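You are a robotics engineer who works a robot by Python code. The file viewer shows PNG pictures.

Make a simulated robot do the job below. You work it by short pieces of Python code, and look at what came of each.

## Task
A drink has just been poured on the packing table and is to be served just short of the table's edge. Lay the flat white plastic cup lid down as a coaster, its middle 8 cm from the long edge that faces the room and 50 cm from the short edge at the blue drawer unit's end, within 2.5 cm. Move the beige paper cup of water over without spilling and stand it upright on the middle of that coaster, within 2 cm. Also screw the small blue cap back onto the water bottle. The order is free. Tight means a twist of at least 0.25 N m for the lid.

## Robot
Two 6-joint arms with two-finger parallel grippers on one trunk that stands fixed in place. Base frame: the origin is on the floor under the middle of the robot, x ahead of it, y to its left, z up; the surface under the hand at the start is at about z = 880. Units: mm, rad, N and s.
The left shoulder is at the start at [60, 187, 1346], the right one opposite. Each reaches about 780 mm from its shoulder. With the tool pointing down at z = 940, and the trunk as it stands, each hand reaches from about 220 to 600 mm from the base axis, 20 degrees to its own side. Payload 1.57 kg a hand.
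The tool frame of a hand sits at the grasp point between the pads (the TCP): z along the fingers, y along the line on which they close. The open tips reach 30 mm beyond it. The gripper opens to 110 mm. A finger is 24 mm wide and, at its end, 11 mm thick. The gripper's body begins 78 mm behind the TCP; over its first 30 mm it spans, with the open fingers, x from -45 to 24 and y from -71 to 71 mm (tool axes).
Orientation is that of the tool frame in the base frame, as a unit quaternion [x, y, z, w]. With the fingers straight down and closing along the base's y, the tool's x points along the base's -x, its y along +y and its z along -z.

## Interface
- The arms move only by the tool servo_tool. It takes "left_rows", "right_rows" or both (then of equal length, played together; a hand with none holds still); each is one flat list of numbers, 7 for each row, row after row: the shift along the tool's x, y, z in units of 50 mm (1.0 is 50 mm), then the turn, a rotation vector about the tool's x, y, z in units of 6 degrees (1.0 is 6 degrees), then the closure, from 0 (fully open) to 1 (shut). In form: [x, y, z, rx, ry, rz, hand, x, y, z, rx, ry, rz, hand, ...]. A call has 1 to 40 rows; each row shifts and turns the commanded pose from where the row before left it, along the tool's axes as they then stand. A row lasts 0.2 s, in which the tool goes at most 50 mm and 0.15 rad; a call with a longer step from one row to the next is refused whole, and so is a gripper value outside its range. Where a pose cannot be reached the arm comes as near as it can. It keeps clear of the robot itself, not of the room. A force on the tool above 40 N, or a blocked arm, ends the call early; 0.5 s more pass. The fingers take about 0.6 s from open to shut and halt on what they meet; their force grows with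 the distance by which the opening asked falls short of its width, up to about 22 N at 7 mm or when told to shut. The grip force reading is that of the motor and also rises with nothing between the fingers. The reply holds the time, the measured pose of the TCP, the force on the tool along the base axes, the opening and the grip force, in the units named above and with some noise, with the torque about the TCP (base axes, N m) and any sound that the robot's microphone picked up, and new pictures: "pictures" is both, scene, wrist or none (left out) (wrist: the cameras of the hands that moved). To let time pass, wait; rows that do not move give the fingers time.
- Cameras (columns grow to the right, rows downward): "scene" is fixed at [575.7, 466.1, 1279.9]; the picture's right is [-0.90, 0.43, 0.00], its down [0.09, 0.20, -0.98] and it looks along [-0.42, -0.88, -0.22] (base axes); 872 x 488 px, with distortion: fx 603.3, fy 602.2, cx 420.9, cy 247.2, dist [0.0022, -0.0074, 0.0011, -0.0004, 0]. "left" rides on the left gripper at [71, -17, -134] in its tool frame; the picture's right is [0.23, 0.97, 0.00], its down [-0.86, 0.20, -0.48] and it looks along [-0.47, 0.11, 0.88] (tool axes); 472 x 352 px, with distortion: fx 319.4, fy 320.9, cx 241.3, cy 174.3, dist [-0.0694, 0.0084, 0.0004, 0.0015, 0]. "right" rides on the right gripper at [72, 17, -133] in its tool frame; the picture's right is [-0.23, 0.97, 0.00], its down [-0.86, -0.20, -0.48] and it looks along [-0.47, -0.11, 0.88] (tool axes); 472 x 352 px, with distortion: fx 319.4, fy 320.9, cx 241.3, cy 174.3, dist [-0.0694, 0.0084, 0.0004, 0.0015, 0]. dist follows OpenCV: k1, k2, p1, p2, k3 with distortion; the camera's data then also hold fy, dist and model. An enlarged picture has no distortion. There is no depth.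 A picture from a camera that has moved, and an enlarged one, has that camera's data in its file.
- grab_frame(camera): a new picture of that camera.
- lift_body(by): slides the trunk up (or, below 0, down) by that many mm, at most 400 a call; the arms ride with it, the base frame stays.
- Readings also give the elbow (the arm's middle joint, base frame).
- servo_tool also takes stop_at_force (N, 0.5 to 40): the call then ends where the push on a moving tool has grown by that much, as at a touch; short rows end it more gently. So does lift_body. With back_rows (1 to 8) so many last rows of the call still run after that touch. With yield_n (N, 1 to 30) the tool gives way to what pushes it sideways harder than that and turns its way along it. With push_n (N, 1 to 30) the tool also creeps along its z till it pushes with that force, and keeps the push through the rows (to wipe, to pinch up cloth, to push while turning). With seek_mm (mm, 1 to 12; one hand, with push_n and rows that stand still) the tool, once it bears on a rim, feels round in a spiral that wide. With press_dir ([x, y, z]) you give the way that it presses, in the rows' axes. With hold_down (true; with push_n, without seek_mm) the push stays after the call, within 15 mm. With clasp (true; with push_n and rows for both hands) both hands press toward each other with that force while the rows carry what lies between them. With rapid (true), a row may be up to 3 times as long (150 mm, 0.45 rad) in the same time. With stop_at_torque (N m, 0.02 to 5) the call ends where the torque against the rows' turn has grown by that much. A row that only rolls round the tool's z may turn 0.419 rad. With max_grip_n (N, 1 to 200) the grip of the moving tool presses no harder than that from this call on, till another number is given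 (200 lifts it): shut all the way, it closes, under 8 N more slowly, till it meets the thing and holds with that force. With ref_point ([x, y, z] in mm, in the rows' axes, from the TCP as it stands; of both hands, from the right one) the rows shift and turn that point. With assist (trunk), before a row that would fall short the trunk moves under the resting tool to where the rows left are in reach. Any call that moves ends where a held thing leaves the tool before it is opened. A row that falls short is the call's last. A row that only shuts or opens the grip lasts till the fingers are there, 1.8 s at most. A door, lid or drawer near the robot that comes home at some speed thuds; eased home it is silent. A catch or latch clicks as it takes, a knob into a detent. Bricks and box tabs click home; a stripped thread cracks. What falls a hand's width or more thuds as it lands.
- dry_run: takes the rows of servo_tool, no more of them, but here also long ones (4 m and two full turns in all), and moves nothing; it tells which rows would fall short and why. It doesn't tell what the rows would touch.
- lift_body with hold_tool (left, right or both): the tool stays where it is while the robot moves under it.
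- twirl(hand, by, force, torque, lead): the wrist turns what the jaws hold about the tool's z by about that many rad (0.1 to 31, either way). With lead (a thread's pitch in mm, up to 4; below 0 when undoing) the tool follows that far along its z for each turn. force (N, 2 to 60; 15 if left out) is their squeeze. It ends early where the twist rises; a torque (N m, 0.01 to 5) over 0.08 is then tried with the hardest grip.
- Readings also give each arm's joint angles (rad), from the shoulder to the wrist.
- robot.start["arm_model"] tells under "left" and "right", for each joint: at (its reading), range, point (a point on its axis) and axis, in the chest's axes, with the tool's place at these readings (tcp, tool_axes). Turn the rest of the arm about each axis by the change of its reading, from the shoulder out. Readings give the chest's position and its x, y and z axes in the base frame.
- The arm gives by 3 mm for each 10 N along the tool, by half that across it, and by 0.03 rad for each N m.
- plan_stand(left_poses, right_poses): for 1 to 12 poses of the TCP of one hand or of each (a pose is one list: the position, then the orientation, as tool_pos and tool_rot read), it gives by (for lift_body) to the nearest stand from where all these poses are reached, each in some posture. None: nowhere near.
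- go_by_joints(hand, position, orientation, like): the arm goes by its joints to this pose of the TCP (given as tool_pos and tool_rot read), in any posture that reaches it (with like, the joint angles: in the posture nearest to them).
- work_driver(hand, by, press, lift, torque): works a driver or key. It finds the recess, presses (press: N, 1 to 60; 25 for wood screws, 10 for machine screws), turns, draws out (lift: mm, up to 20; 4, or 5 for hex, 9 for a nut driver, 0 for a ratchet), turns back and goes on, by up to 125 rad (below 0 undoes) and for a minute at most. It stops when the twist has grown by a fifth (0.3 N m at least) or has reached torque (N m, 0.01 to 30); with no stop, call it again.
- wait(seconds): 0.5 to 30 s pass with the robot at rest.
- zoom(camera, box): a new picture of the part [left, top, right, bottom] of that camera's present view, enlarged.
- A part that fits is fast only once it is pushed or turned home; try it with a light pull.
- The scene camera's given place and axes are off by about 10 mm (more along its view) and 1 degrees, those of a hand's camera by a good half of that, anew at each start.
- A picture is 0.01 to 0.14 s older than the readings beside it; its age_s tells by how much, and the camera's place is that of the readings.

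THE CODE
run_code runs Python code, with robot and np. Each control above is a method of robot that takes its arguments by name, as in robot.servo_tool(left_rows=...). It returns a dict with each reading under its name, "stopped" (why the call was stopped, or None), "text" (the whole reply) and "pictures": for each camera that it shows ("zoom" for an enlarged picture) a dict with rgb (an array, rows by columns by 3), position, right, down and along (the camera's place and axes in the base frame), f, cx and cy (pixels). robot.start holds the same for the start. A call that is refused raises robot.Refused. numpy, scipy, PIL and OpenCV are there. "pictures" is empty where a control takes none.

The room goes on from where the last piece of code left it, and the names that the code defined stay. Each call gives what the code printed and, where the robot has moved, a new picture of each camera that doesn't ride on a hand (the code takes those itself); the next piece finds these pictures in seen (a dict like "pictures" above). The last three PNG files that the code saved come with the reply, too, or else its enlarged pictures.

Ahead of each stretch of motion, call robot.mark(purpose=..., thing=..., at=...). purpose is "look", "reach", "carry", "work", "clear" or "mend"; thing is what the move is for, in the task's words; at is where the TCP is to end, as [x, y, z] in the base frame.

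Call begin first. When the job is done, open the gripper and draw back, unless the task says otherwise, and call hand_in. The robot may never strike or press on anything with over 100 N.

Request:
begin()

```text
The code runs in /workdir/runs/start0.
t: 0.0
left_tool_pos: [407.6, -23.0, 1334.0]
left_tool_rot: [0.001, 1.0, 0.0, 0.0]
left_contact_force: [-0.8, 0.5, 0.6]
left_ft_torque: [0.01, 0.0, -0.05]
left_finger_gap: 109.9
left_grip_force: 0.1
left_joint angles: [-0.545, 0.435, 0.0, 1.325, 0.0, 1.382, 0.543]
left_elbow: [187.1, 107.4, 1592.6]
right_tool_pos: [260.1, -347.7, 1244.6]
right_tool_rot: [0.0, 1.0, 0.001, 0.0]
right_contact_force: [0.6, -0.7, -0.2]
right_ft_torque: [0.02, 0.01, 0.01]
right_finger_gap: 110.1
right_grip_force: 0.1
right_joint angles: [0.674, 0.044, 0.0, 2.253, 0.0, 0.845, -0.674]
right_elbow: [94.3, -218.3, 1629.7]
trunk travel left (down, up): [-874.0, 116.0]
chest position: [0.9, -0.6, 1347.1]
chest axes: [[1.0, -0.0002, -0.0006], [0.0002, 1.0, 0.001], [0.0006, -0.001, 1.0]]
at 0 s; pictures: scene
```

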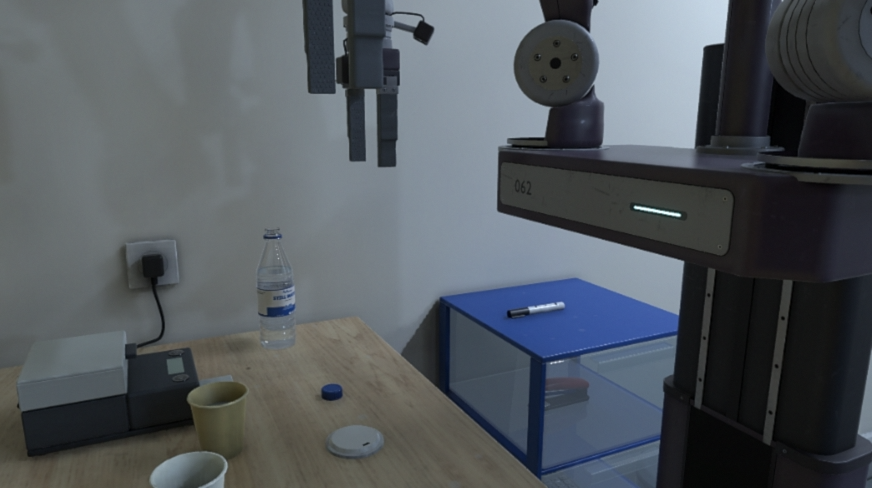

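```python
from PIL import Image
import json
print(robot.start.keys())
print(robot.start['arm_model'])
P={}
for c in ['scene','left','right']:
    r=robot.grab_frame(camera=c)
    p=r['pictures'][c]
    P[c]=p
    print(c,{k:v for k,v in p.items() if k!='rgb'})
    im=Image.fromarray(p['rgb']); im=im.resize((im.width*2,im.height*2),Image.LANCZOS); im.save(f'{c}0.png')
```

```text
dict_keys(['stopped', 'text', 't', 'left_tool_pos', 'left_tool_rot', 'left_contact_force', 'left_ft_torque', 'left_finger_gap', 'left_grip_force', 'left_joint angles', 'left_elbow', 'right_tool_pos', 'right_tool_rot', 'right_contact_force', 'right_ft_torque', 'right_finger_gap', 'right_grip_force', 'right_joint angles', 'right_elbow', 'trunk travel left (down, up)', 'chest position', 'chest axes', 'pictures', 'arm_model'])
{'left': {'at': [-0.54402, 0.43494, 0.0, 1.32401, 0.00052, 1.3823, 0.5435], 'range': [[-2.25147, 2.25147], [-0.31416, 2.70526], [0.0, 0.0], [0.03491, 2.56563], [-2.86234, 2.86234], [-0.95993, 2.00713], [-3.00197, 3.00197]], 'point': [[59.2, 188.6, -99.8], [59.1, 188.7, 0.2], [90.0, 170.0, 78.0], [187.9, 110.9, 245.4], [260.8, 66.8, 263.2], [404.5, -20.1, 231.4], [404.5, -20.2, 161.4]], 'axis': [[-0.0006, 0.001, 1.0], [0.5176, 0.8556, -0.0005], [0.0, 0.0, 0.0], [0.5176, 0.8556, -0.0005], [-0.8407, 0.5086, 0.186], [0.5175, 0.8557, -0.0009], [-0.0007, 0.0015, 1.0]], 'slides': [False, False, False, False, False, False, False], 'tcp': [404.7, -20.5, -11.6], 'tool_axes': [[-1.0, 0.0005, -0.0007], [0.0005, 1.0, -0.0015], [0.0007, -0.0015, -1.0]]}, 'right': {'at': [0.673, 0.04398, 0.0, 2.25252, 0.00035, 0.84491, -0.67335], 'range': [[-2.25147, 2.25147], [-0.31416, 2.70526], [0.0, 0.0], [0.03491, 2.56563], [-2.86234, 2.86234], [-0.95993, 2.00713], [-3.00197, 3.00197]], 'point': [[59.2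, -186.2, -99.5], [59.1, -186.1, 0.5], [62.0, -188.4, 86.2], [94.9, -214.4, 284.5], [159.2, -265.8, 256.2], [259.3, -345.6, 143.0], [259.3, -345.6, 73.0]], 'axis': [[0.0006, -0.001, -1.0], [0.6233, 0.782, -0.0003], [0.0, 0.0, 0.0], [0.6233, 0.782, -0.0003], [0.5854, -0.4669, -0.6628], [0.6235, 0.7818, -0.0001], [0.0009, -0.0009, -1.0]], 'slides': [False, False, False, False, False, False, False], 'tcp': [259.5, -345.8, -100.0], 'tool_axes': [[-1.0, -0.0001, -0.0009], [-0.0001, 1.0, -0.0009], [0.0009, -0.0009, -1.0]]}}
scene {'position': array([ 575.7,  466.1, 1279.9]), 'right': array([-0.9042,  0.427 ,  0.    ]), 'down': array([ 0.0926,  0.196 , -0.9762]), 'along': array([-0.4169, -0.8827, -0.2168]), 'f': 603.3, 'cx': 420.9, 'cy': 247.2, 'fy': 602.2, 'dist': array([ 0.0022, -0.0074,  0.0011, -0.0004,  0.    ]), 'model': 'radial', 'age_s': 0.115}
left {'position': array([ 333.7,  -39.5, 1467.5]), 'right': array([-2.276e-01,  9.738e-01, -8.000e-04]), 'down': array([0.8547, 0.2002, 0.4789]), 'along': array([ 0.4666,  0.1082, -0.8778]), 'f': 319.4, 'cx': 241.3, 'cy': 174.3, 'fy': 320.9, 'dist': array([-0.0694,  0.0084,  0.0004,  0.0015,  0.    ]), 'model': 'radial', 'age_s': 0.03}
right {'position': array([ 188. , -331.5, 1378.3]), 'right': array([2.282e-01, 9.736e-01, 3.000e-04]), 'down': array([ 0.8555, -0.2006,  0.4774]), 'along': array([ 0.4648, -0.1086, -0.8787]), 'f': 319.4, 'cx': 241.3, 'cy': 174.3, 'fy': 320.9, 'dist': array([-0.0694,  0.0084,  0.0004,  0.0015,  0.    ]), 'model': 'radial', 'age_s': 0.023}
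at 0 s; pictures: scene0.png, left0.png, right0.png
```

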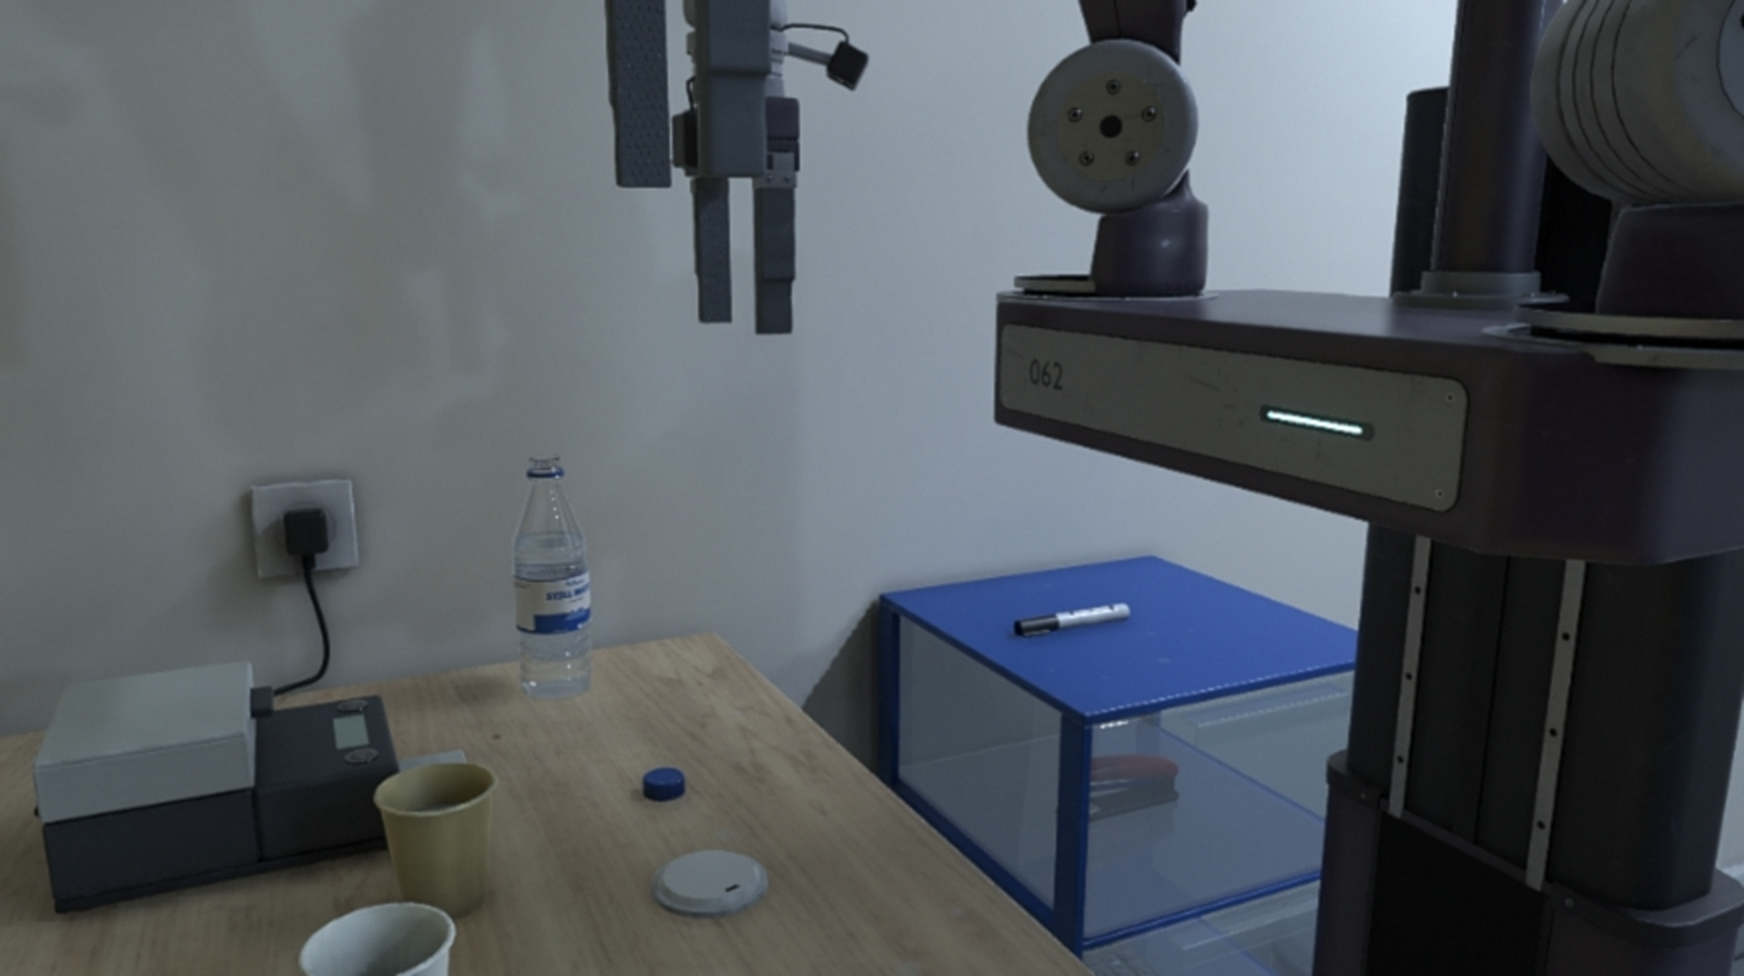

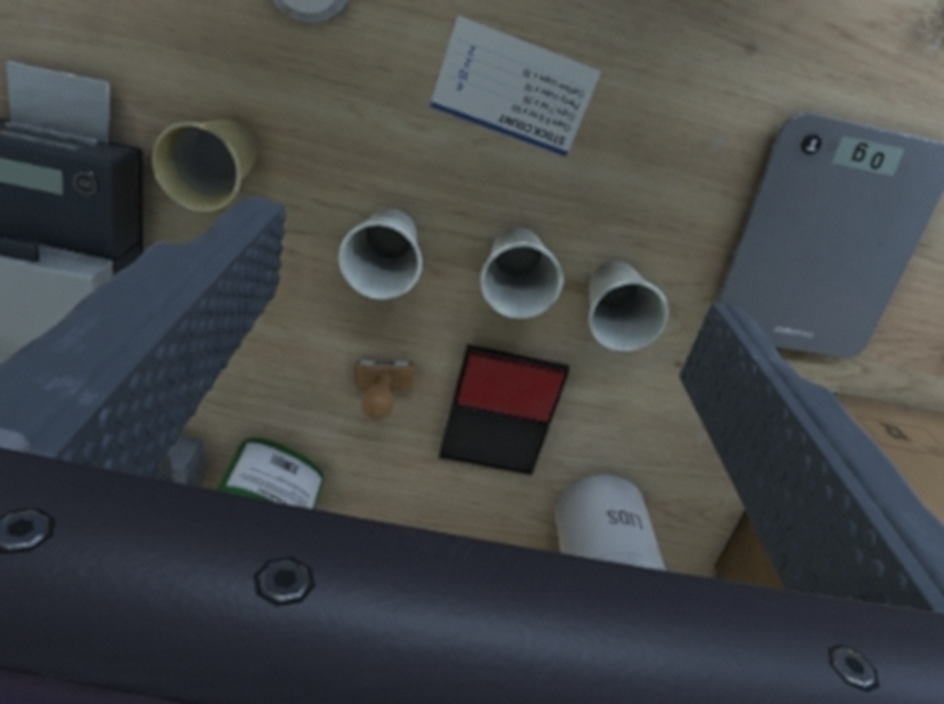

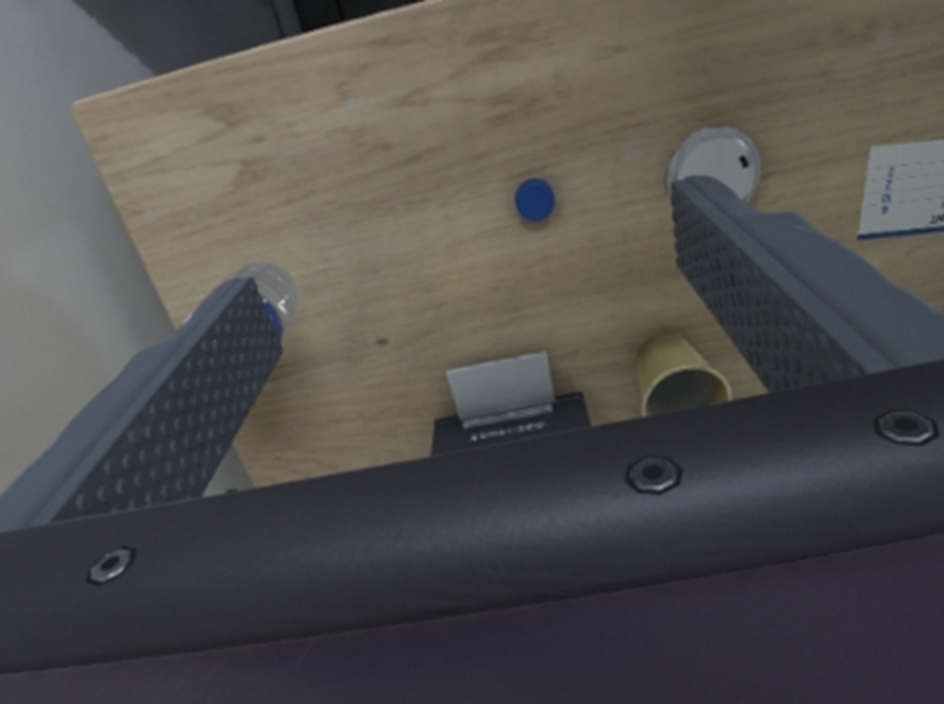

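```python
import cv2
from scipy.spatial.transform import Rotation as R
np.set_printoptions(precision=2,suppress=True)
def K(p): return np.array([[p['f'],0,p['cx']],[0,p.get('fy',p['f']),p['cy']],[0,0,1.]])
def D(p): return np.array(p.get('dist',np.zeros(5)),float)
def ray(p,u,v):
    x,y=cv2.undistortPoints(np.array([[[u,v]]],float),K(p),D(p))[0,0]
    d=x*np.array(p['right'])+y*np.array(p['down'])+np.array(p['along'])
    return np.array(p['position'],float),d/np.linalg.norm(d)
def onz(p,u,v,z):
    o,d=ray(p,u,v); return o+d*(z-o[2])/d[2]
def proj(p,X):
    X=np.atleast_2d(np.array(X,float))-np.array(p['position'])
    M=np.array([p['right'],p['down'],p['along']])
    c=X@M.T
    return cv2.projectPoints(c,np.zeros(3),np.zeros(3),K(p),D(p))[0][:,0]
def tri(rays):
    A=np.zeros((3,3));b=np.zeros(3)
    for o,d in rays:
        M=np.eye(3)-np.outer(d,d);A+=M;b+=M@o
    X=np.linalg.solve(A,b)
    return X,[round(float(np.linalg.norm(np.cross(X-o,d))),1) for o,d in rays]
def Z(cam,box,name=None):
    r=robot.zoom(camera=cam,box=box); p=r['pictures']['zoom']
    if name: Image.fromarray(p['rgb']).save(name+'.png')
    return p
S=P['scene'];L=P['left'];Rr=P['right']
print('corner',tri([ray(S,358,316.5),ray(Rr,36.5,51.5)]))
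print('cap',tri([ray(S,331.5,388.5),ray(Rr,267,100)]))
print('lid',tri([ray(S,355,438),ray(Rr,357,85)]))
print(onz(S,358,316.5,880),onz(S,546,487,880),onz(Rr,36.5,51.5,880),onz(Rr,214,0,880),onz(Rr,126,243,880))
z1=Z('scene',[230,215,330,360],'z1')
z2=Z('scene',[300,370,400,470],'z2')
z3=Z('scene',[140,365,270,488],'z3')
print({k:v for k,v in z1.items() if k!='rgb'},z1['rgb'].shape)
```

```text
corner (array([ 180.01, -660.19,  867.65]), [7.0, 7.0])
cap (array([ 337.64, -326.22,  884.11]), [8.0, 8.0])
lid (array([ 348.25, -185.24,  881.12]), [10.1, 10.1])
[ 196.52 -633.28  880.  ] [200.59  -7.36 880.  ] [ 174.11 -648.6   880.  ] [ 174.76 -367.54  880.  ] [ 552.3  -658.36  880.  ]
{'position': array([ 575.7,  466.1, 1279.9]), 'right': array([-0.9 ,  0.43,  0.  ]), 'down': array([ 0.09,  0.2 , -0.98]), 'along': array([-0.42, -0.88, -0.22]), 'f': 2024.9, 'cx': 908.4, 'cy': 108.4, 'age_s': 0.115} (487, 872, 3)
at 0 s; pictures: z1.png, z2.png, z3.png
```

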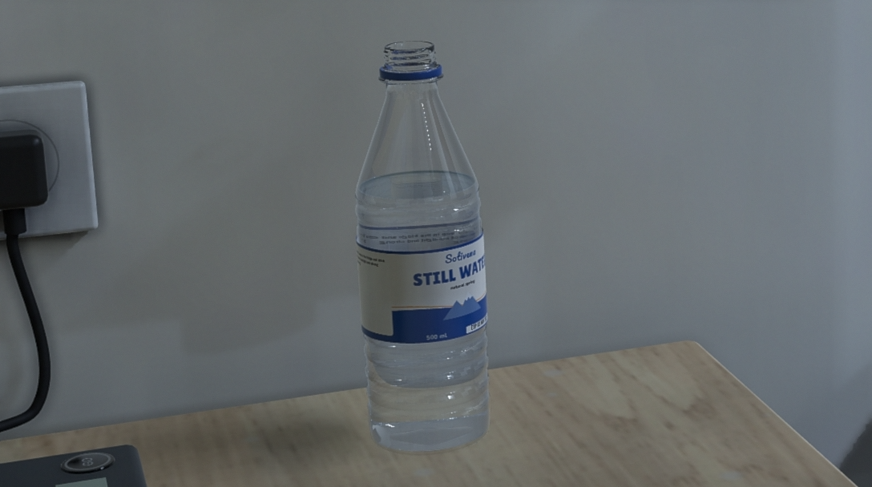

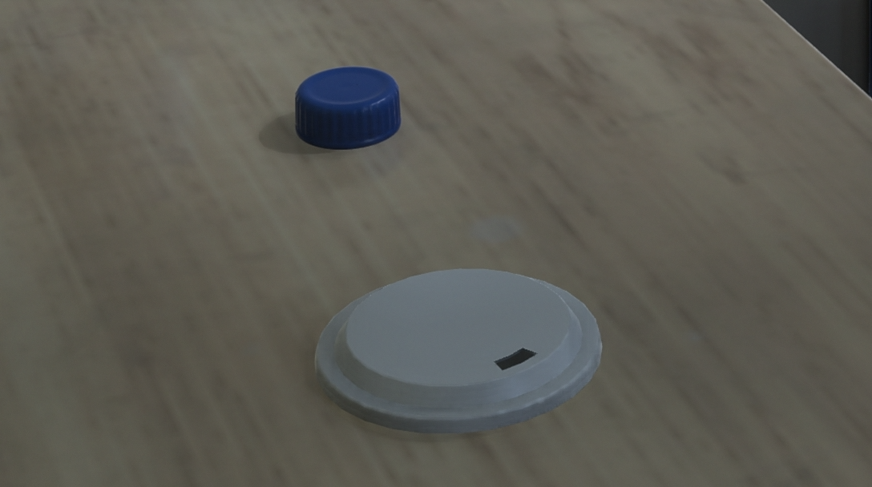

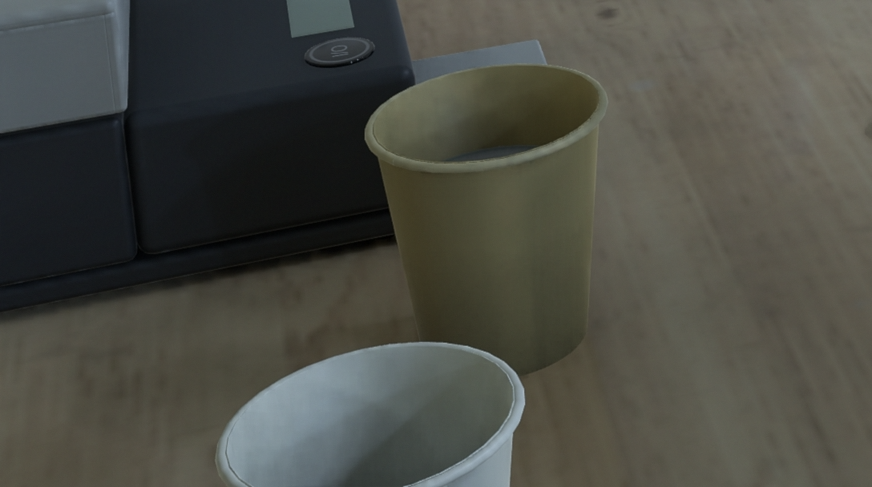

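```python
np.set_printoptions(precision=3,suppress=True)
zr1=Z('right',[20,20,180,180],'z1')
zr2=Z('right',[230,40,400,160],'z2')
zr3=Z('right',[200,140,380,240],'z3')
for z in (zr1,zr2,zr3): print({k:v for k,v in z.items() if k!='rgb'},z['rgb'].shape)
```

```text
{'position': array([ 188. , -331.5, 1378.3]), 'right': array([0.228, 0.974, 0.   ]), 'down': array([ 0.856, -0.201,  0.477]), 'along': array([ 0.465, -0.109, -0.879]), 'f': 666.8, 'cx': 539.6, 'cy': 338.5, 'age_s': 0.023} (351, 472, 3)
{'position': array([ 188. , -331.5, 1378.3]), 'right': array([0.228, 0.974, 0.   ]), 'down': array([ 0.856, -0.201,  0.477]), 'along': array([ 0.465, -0.109, -0.879]), 'f': 863.5, 'cx': 31.1, 'cy': 380.5, 'age_s': 0.023} (351, 472, 3)
{'position': array([ 188. , -331.5, 1378.3]), 'right': array([0.228, 0.974, 0.   ]), 'down': array([ 0.856, -0.201,  0.477]), 'along': array([ 0.465, -0.109, -0.879]), 'f': 827.8, 'cx': 107.5, 'cy': 134.2, 'age_s': 0.023} (351, 472, 3)
at 0 s; pictures: z1.png, z2.png, z3.png
```

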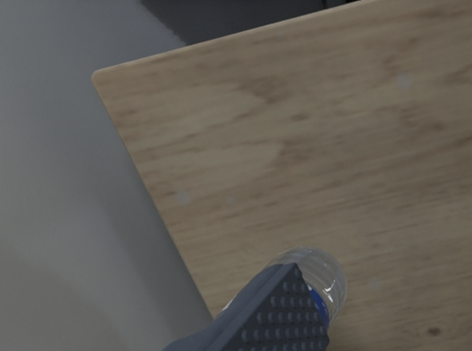

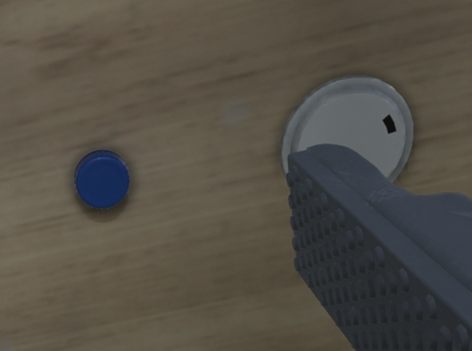

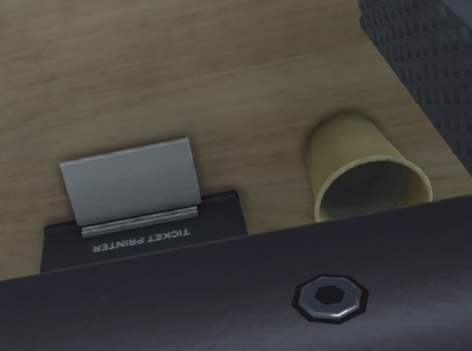

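```python
def Z2(cam,box,name,s=2):
    p=Z(cam,box); im=Image.fromarray(p['rgb']); im.resize((im.width*s,im.height*s),Image.LANCZOS).save(name+'.png'); return p
zl1=Z2('left',[0,10,150,125],'z1')
zl2=Z2('left',[120,0,310,100],'z2')
zr4=Z2('right',[340,40,472,140],'z3')
for z in (zl1,zl2,zr4): print({k:v for k,v in z.items() if k!='rgb'},z['rgb'].shape)
```

```text
{'position': array([ 333.7,  -39.5, 1467.5]), 'right': array([-0.228,  0.974, -0.001]), 'down': array([0.855, 0.2  , 0.479]), 'along': array([ 0.467,  0.108, -0.878]), 'f': 897.8, 'cx': 726.6, 'cy': 489.9, 'age_s': 0.03} (351, 472, 3)
{'position': array([ 333.7,  -39.5, 1467.5]), 'right': array([-0.228,  0.974, -0.001]), 'down': array([0.855, 0.2  , 0.479]), 'along': array([ 0.467,  0.108, -0.878]), 'f': 769.9, 'cx': 302.6, 'cy': 463.0, 'age_s': 0.03} (351, 472, 3)
{'position': array([ 188. , -331.5, 1378.3]), 'right': array([0.228, 0.974, 0.   ]), 'down': array([ 0.856, -0.201,  0.477]), 'along': array([ 0.465, -0.109, -0.879]), 'f': 1058.5, 'cx': -328.8, 'cy': 464.7, 'age_s': 0.023} (351, 472, 3)
at 0 s; pictures: z1.png, z2.png, z3.png
```

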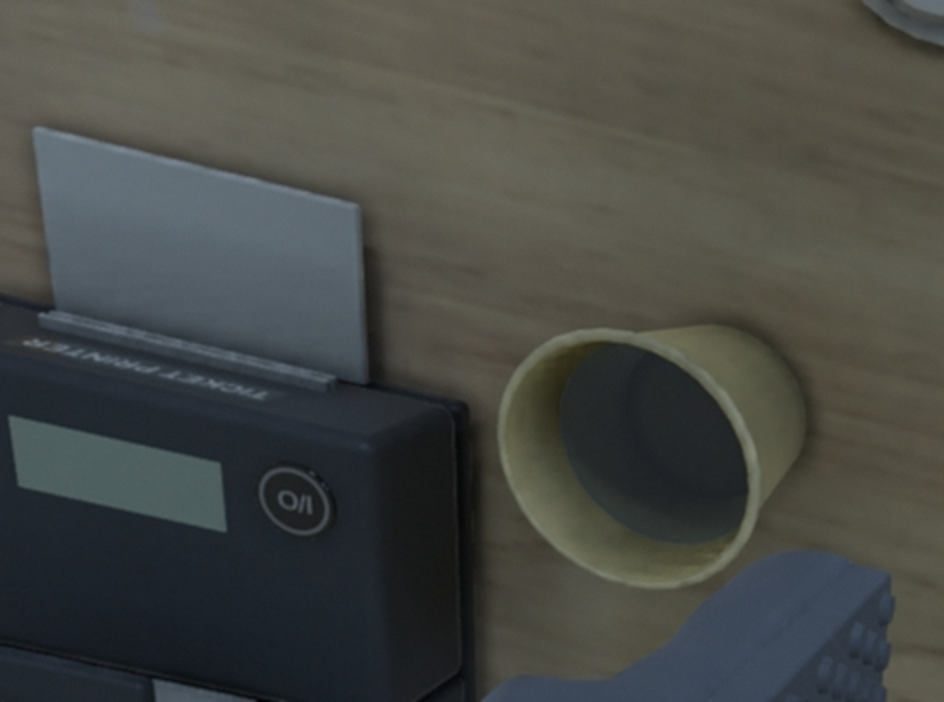

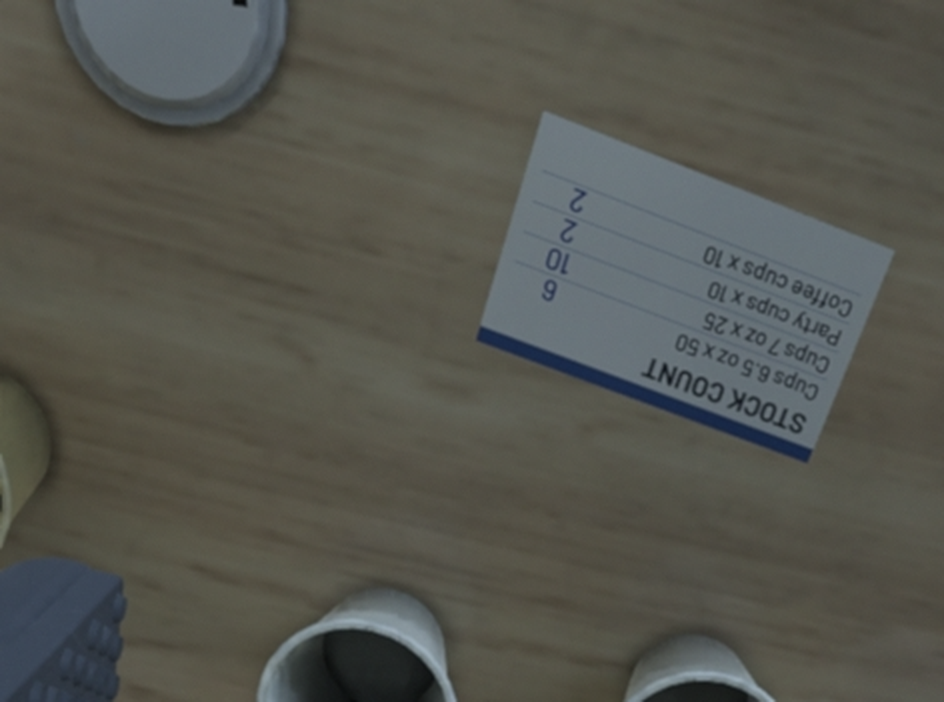

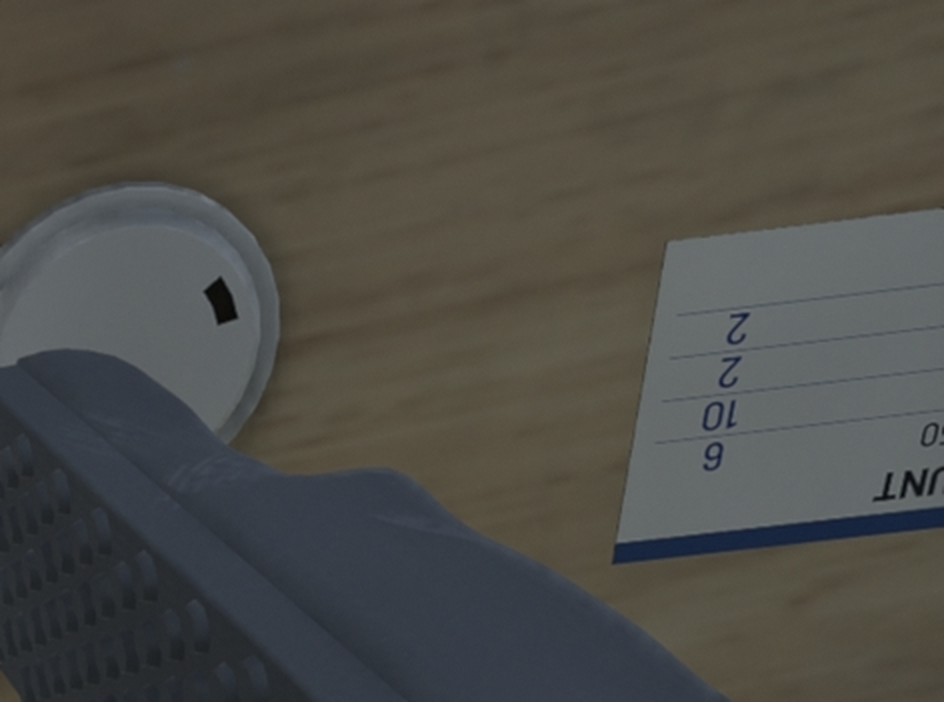

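```python
zs4=Z2('scene',[290,20,420,175],'z1')
zs5=Z2('scene',[130,330,270,420],'z2')
zs6=Z2('scene',[320,300,560,488],'z3')
for z in (zs4,zs5,zs6): print({k:v for k,v in z.items() if k!='rgb'},z['rgb'].shape)
h=lambda a:(a+0.5)/2-0.5
print(tri([ray(zl2,h(544),h(112)),ray(zr4,h(667),h(241))]))
print(tri([ray(zl2,h(476),h(340)),ray(zr4,h(612),h(564))]))
print(tri([ray(zl1,h(33),h(127)),ray(zr3,60,163)]))
print(tri([ray(zl1,h(358),h(204)),ray(zr3,188.5,138)]))
```

```text
{'position': array([ 575.7,  466.1, 1279.9]), 'right': array([-0.904,  0.427,  0.   ]), 'down': array([ 0.093,  0.196, -0.976]), 'along': array([-0.417, -0.883, -0.217]), 'f': 1890.0, 'cx': 642.3, 'cy': 713.9, 'age_s': 0.115} (487, 872, 3)
{'position': array([ 575.7,  466.1, 1279.9]), 'right': array([-0.904,  0.427,  0.   ]), 'down': array([ 0.093,  0.196, -0.976]), 'along': array([-0.417, -0.883, -0.217]), 'f': 3261.6, 'cx': 1628.8, 'cy': -447.2, 'age_s': 0.115} (487, 872, 3)
{'position': array([ 575.7,  466.1, 1279.9]), 'right': array([-0.904,  0.427,  0.   ]), 'down': array([ 0.093,  0.196, -0.976]), 'along': array([-0.417, -0.883, -0.217]), 'f': 1563.4, 'cx': 386.3, 'cy': -137.2, 'age_s': 0.115} (487, 872, 3)
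(array([346.293, -58.74 , 880.039]), [0.4, 0.4])
(array([422.689, -67.383, 880.578]), [0.3, 0.3])
(array([ 456.15 , -427.29 ,  900.361]), [1.2, 1.2])
(array([ 457.109, -339.518,  898.731]), [0.4, 0.4])
at 0 s; pictures: z1.png, z2.png, z3.png
```

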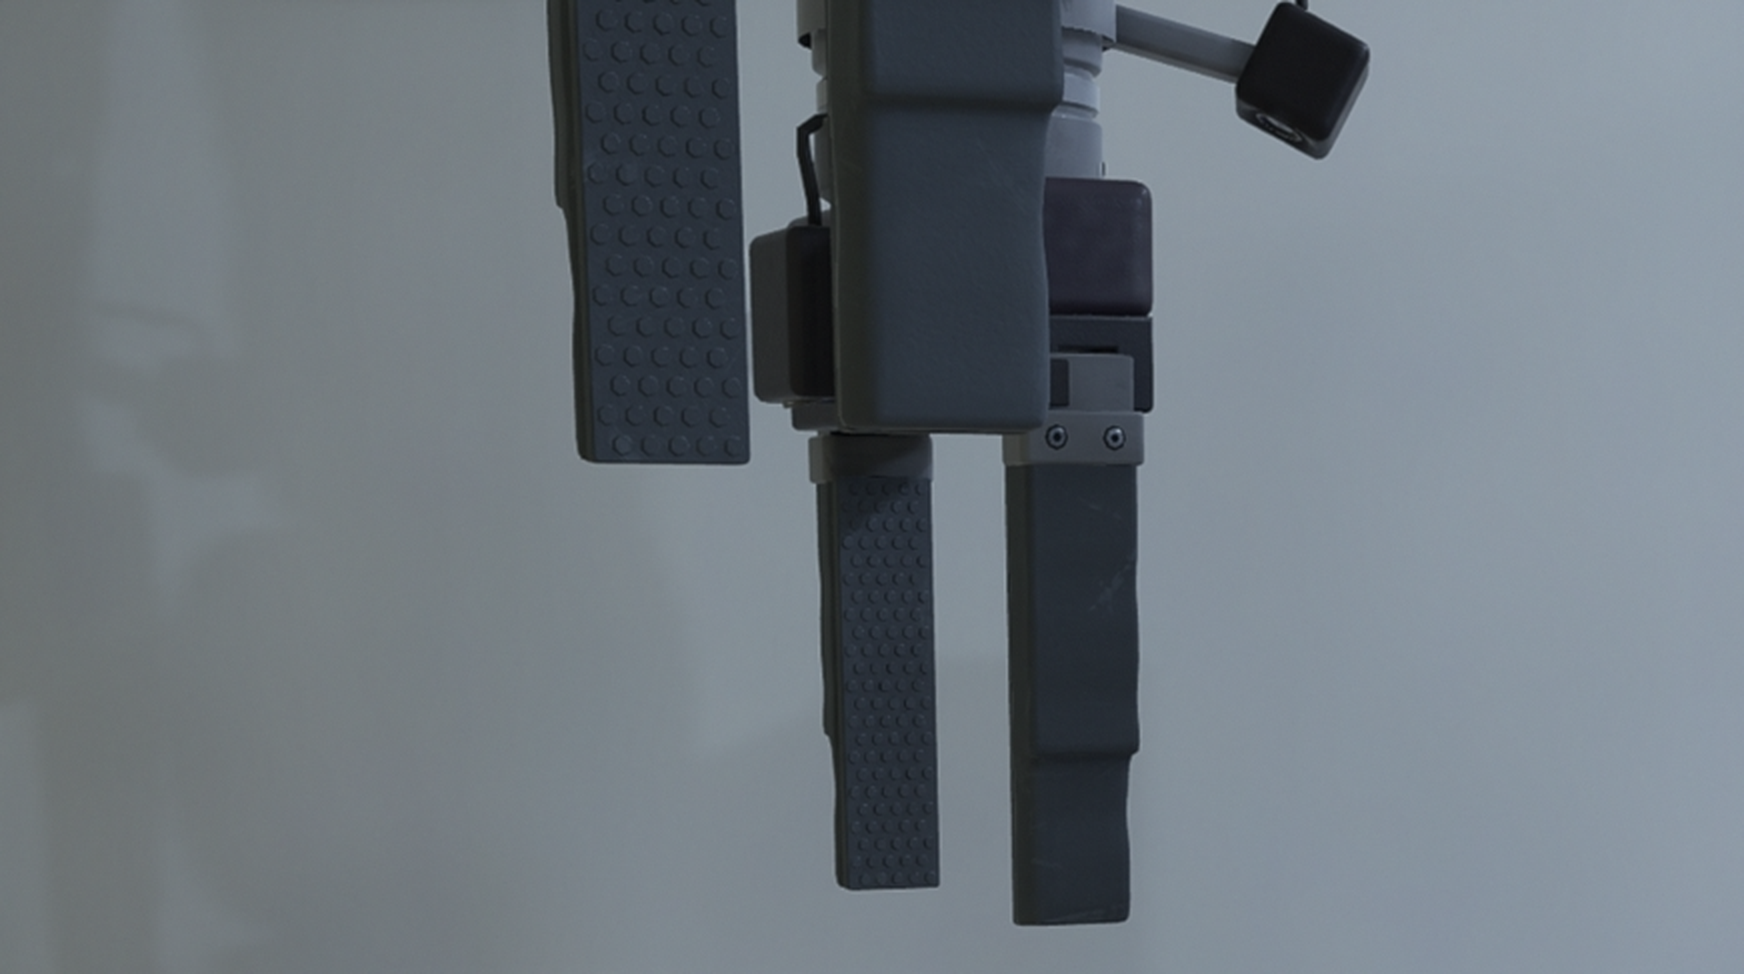

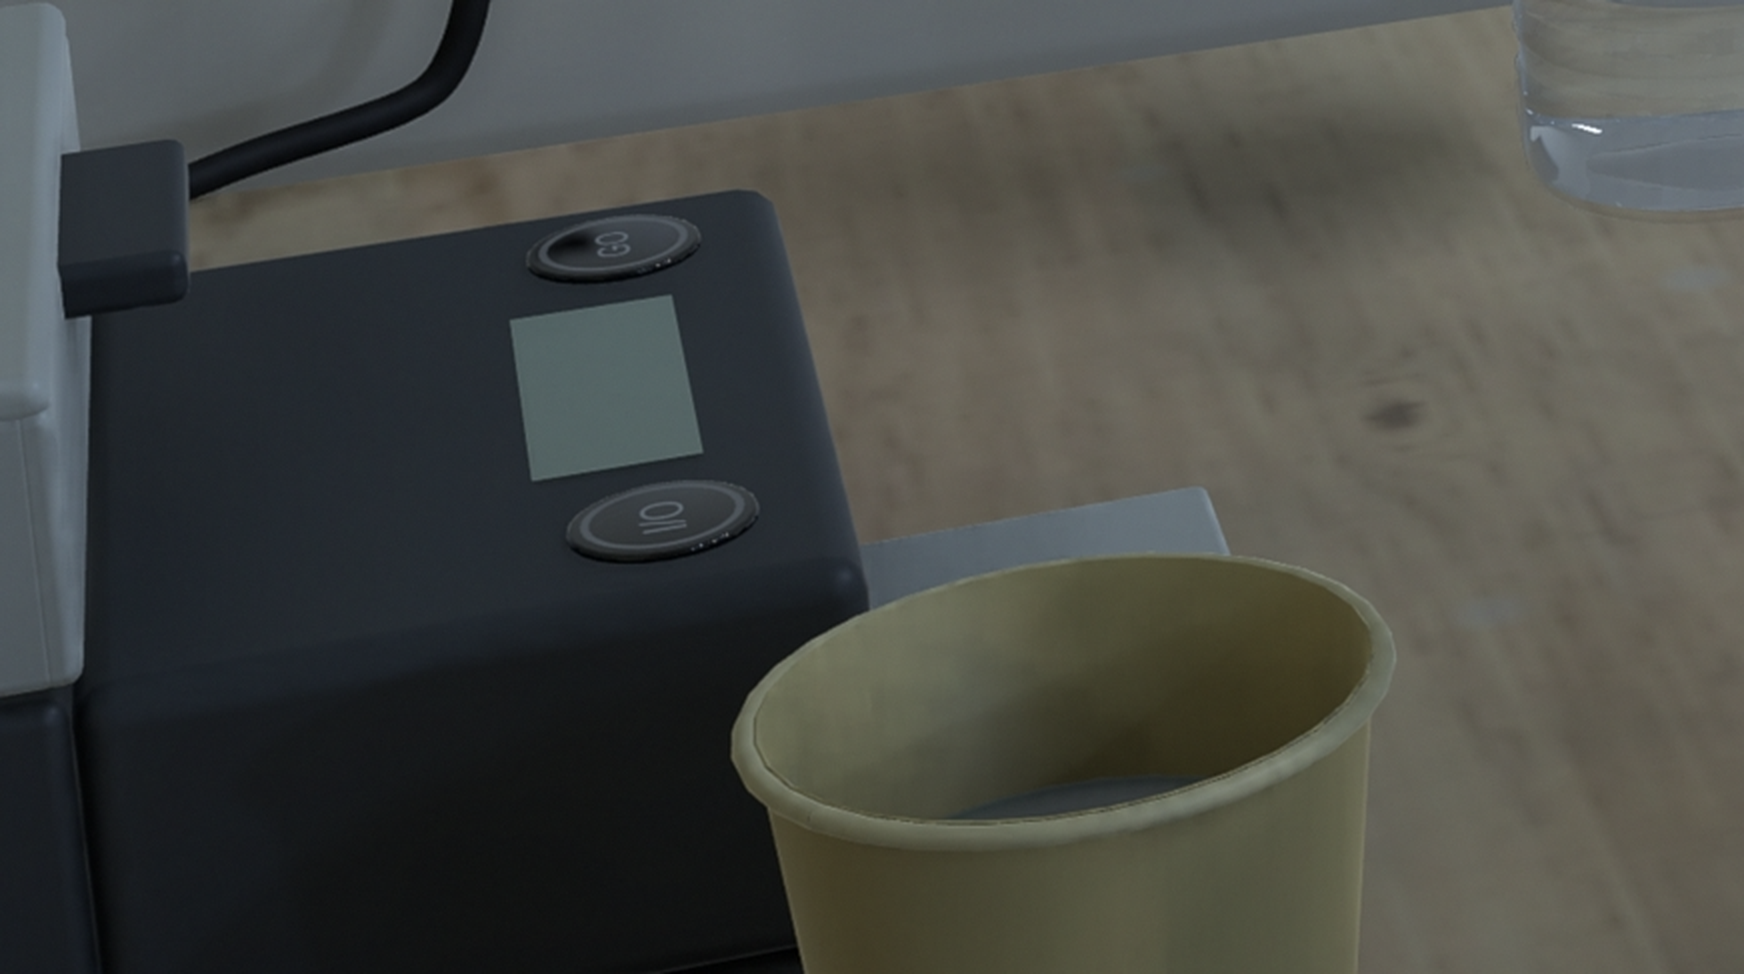

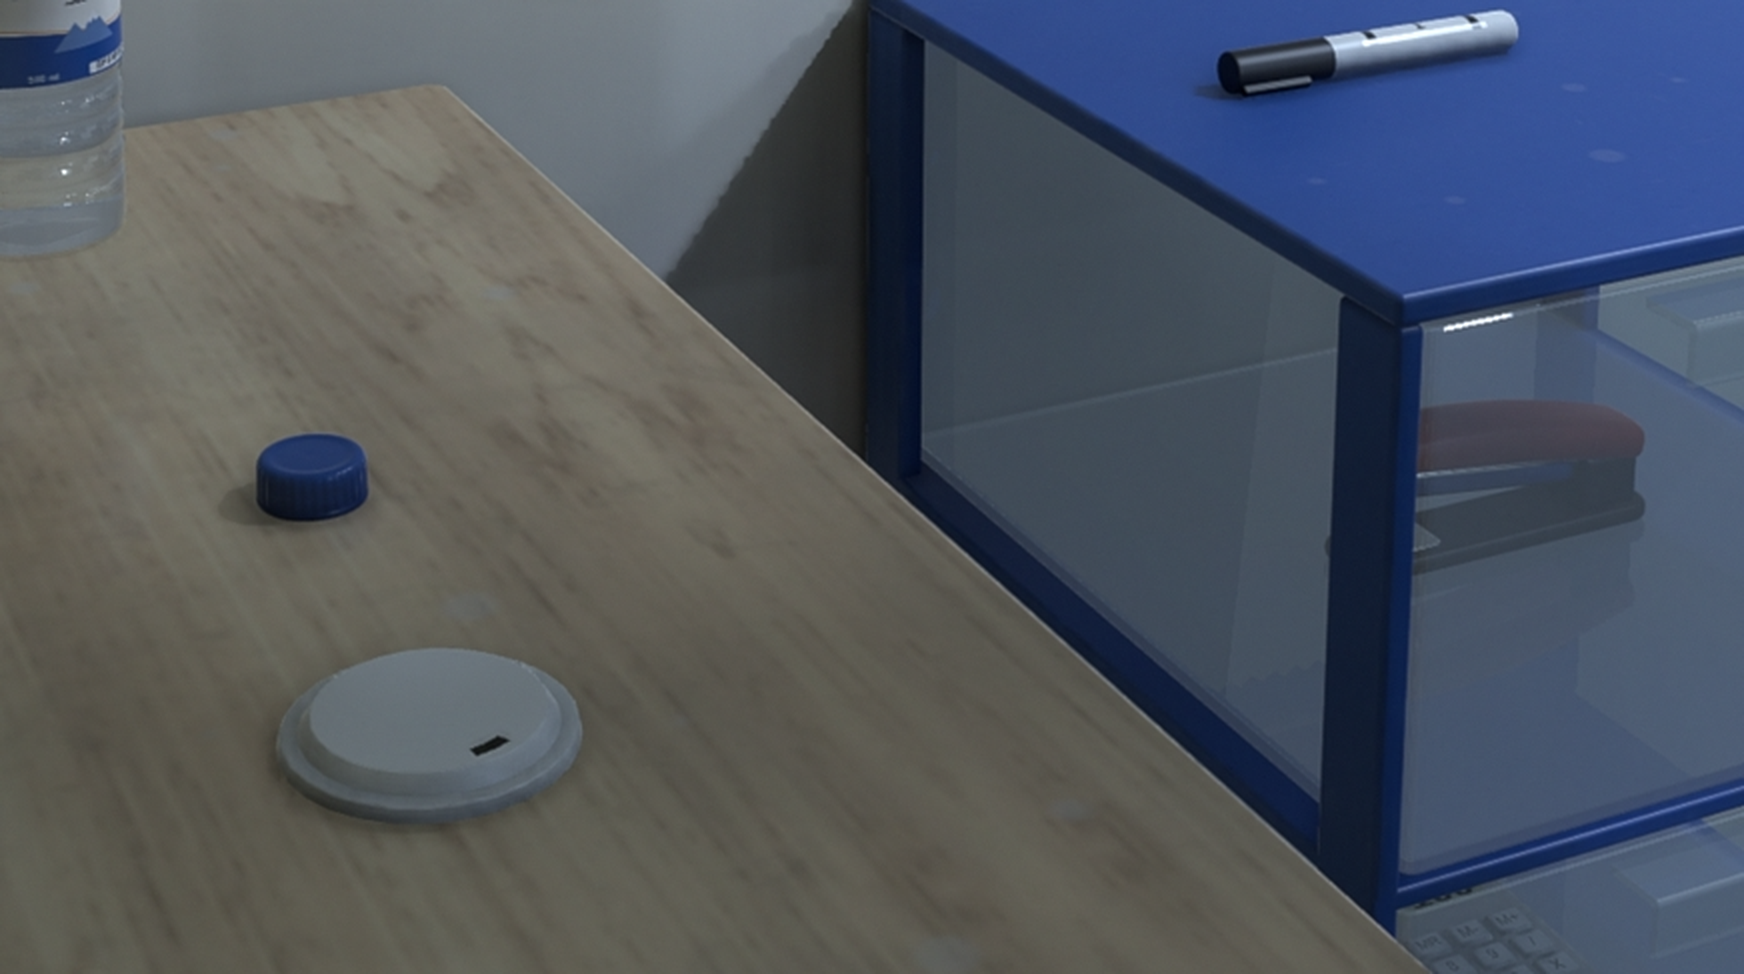

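```python
zrf1=Z('right',[90,125,170,195]); zrf2=Z('right',[315,80,395,150])
zlf1=Z('left',[100,90,180,160]); zlf2=Z('left',[320,140,400,210])
def pair(a,b,name,s=2):
    im=Image.fromarray(np.hstack([a['rgb'],b['rgb']])); 
    arr=np.array(im.resize((im.width*s,im.height*s),Image.LANCZOS)).astype(float)
    Image.fromarray(np.clip(arr*1.6,0,255).astype(np.uint8)).save(name+'.png')
pair(zrf1,zrf2,'z1');pair(zlf1,zlf2,'z2')
st=robot.start
def T(r,hd): return np.array(r[hd+'_tool_pos'],float),R.from_quat(r[hd+'_tool_rot'])
for hd,(a,b) in (('right',(zrf1,zrf2)),('left',(zlf1,zlf2))):
    p,q=T(st,hd)
    print(hd,proj(a,p+q.apply([[12,-55,30],[-12,-55,30]]))*2, proj(b,p+q.apply([[12,55,30],[-12,55,30]]))*2+[944,0])
print(st['left_tool_rot'],st['right_tool_rot'])
```

```text
right [[611.106 274.267]
 [758.84  626.804]] [[1248.071  295.187]
 [1283.917  695.101]]
left [[524.056 222.459]
 [487.495 620.075]] [[1203.535  151.208]
 [1055.31   501.399]]
[0.001, 1.0, 0.0, 0.0] [0.0, 1.0, 0.001, 0.0]
at 0 s; pictures: z1.png, z2.png
```

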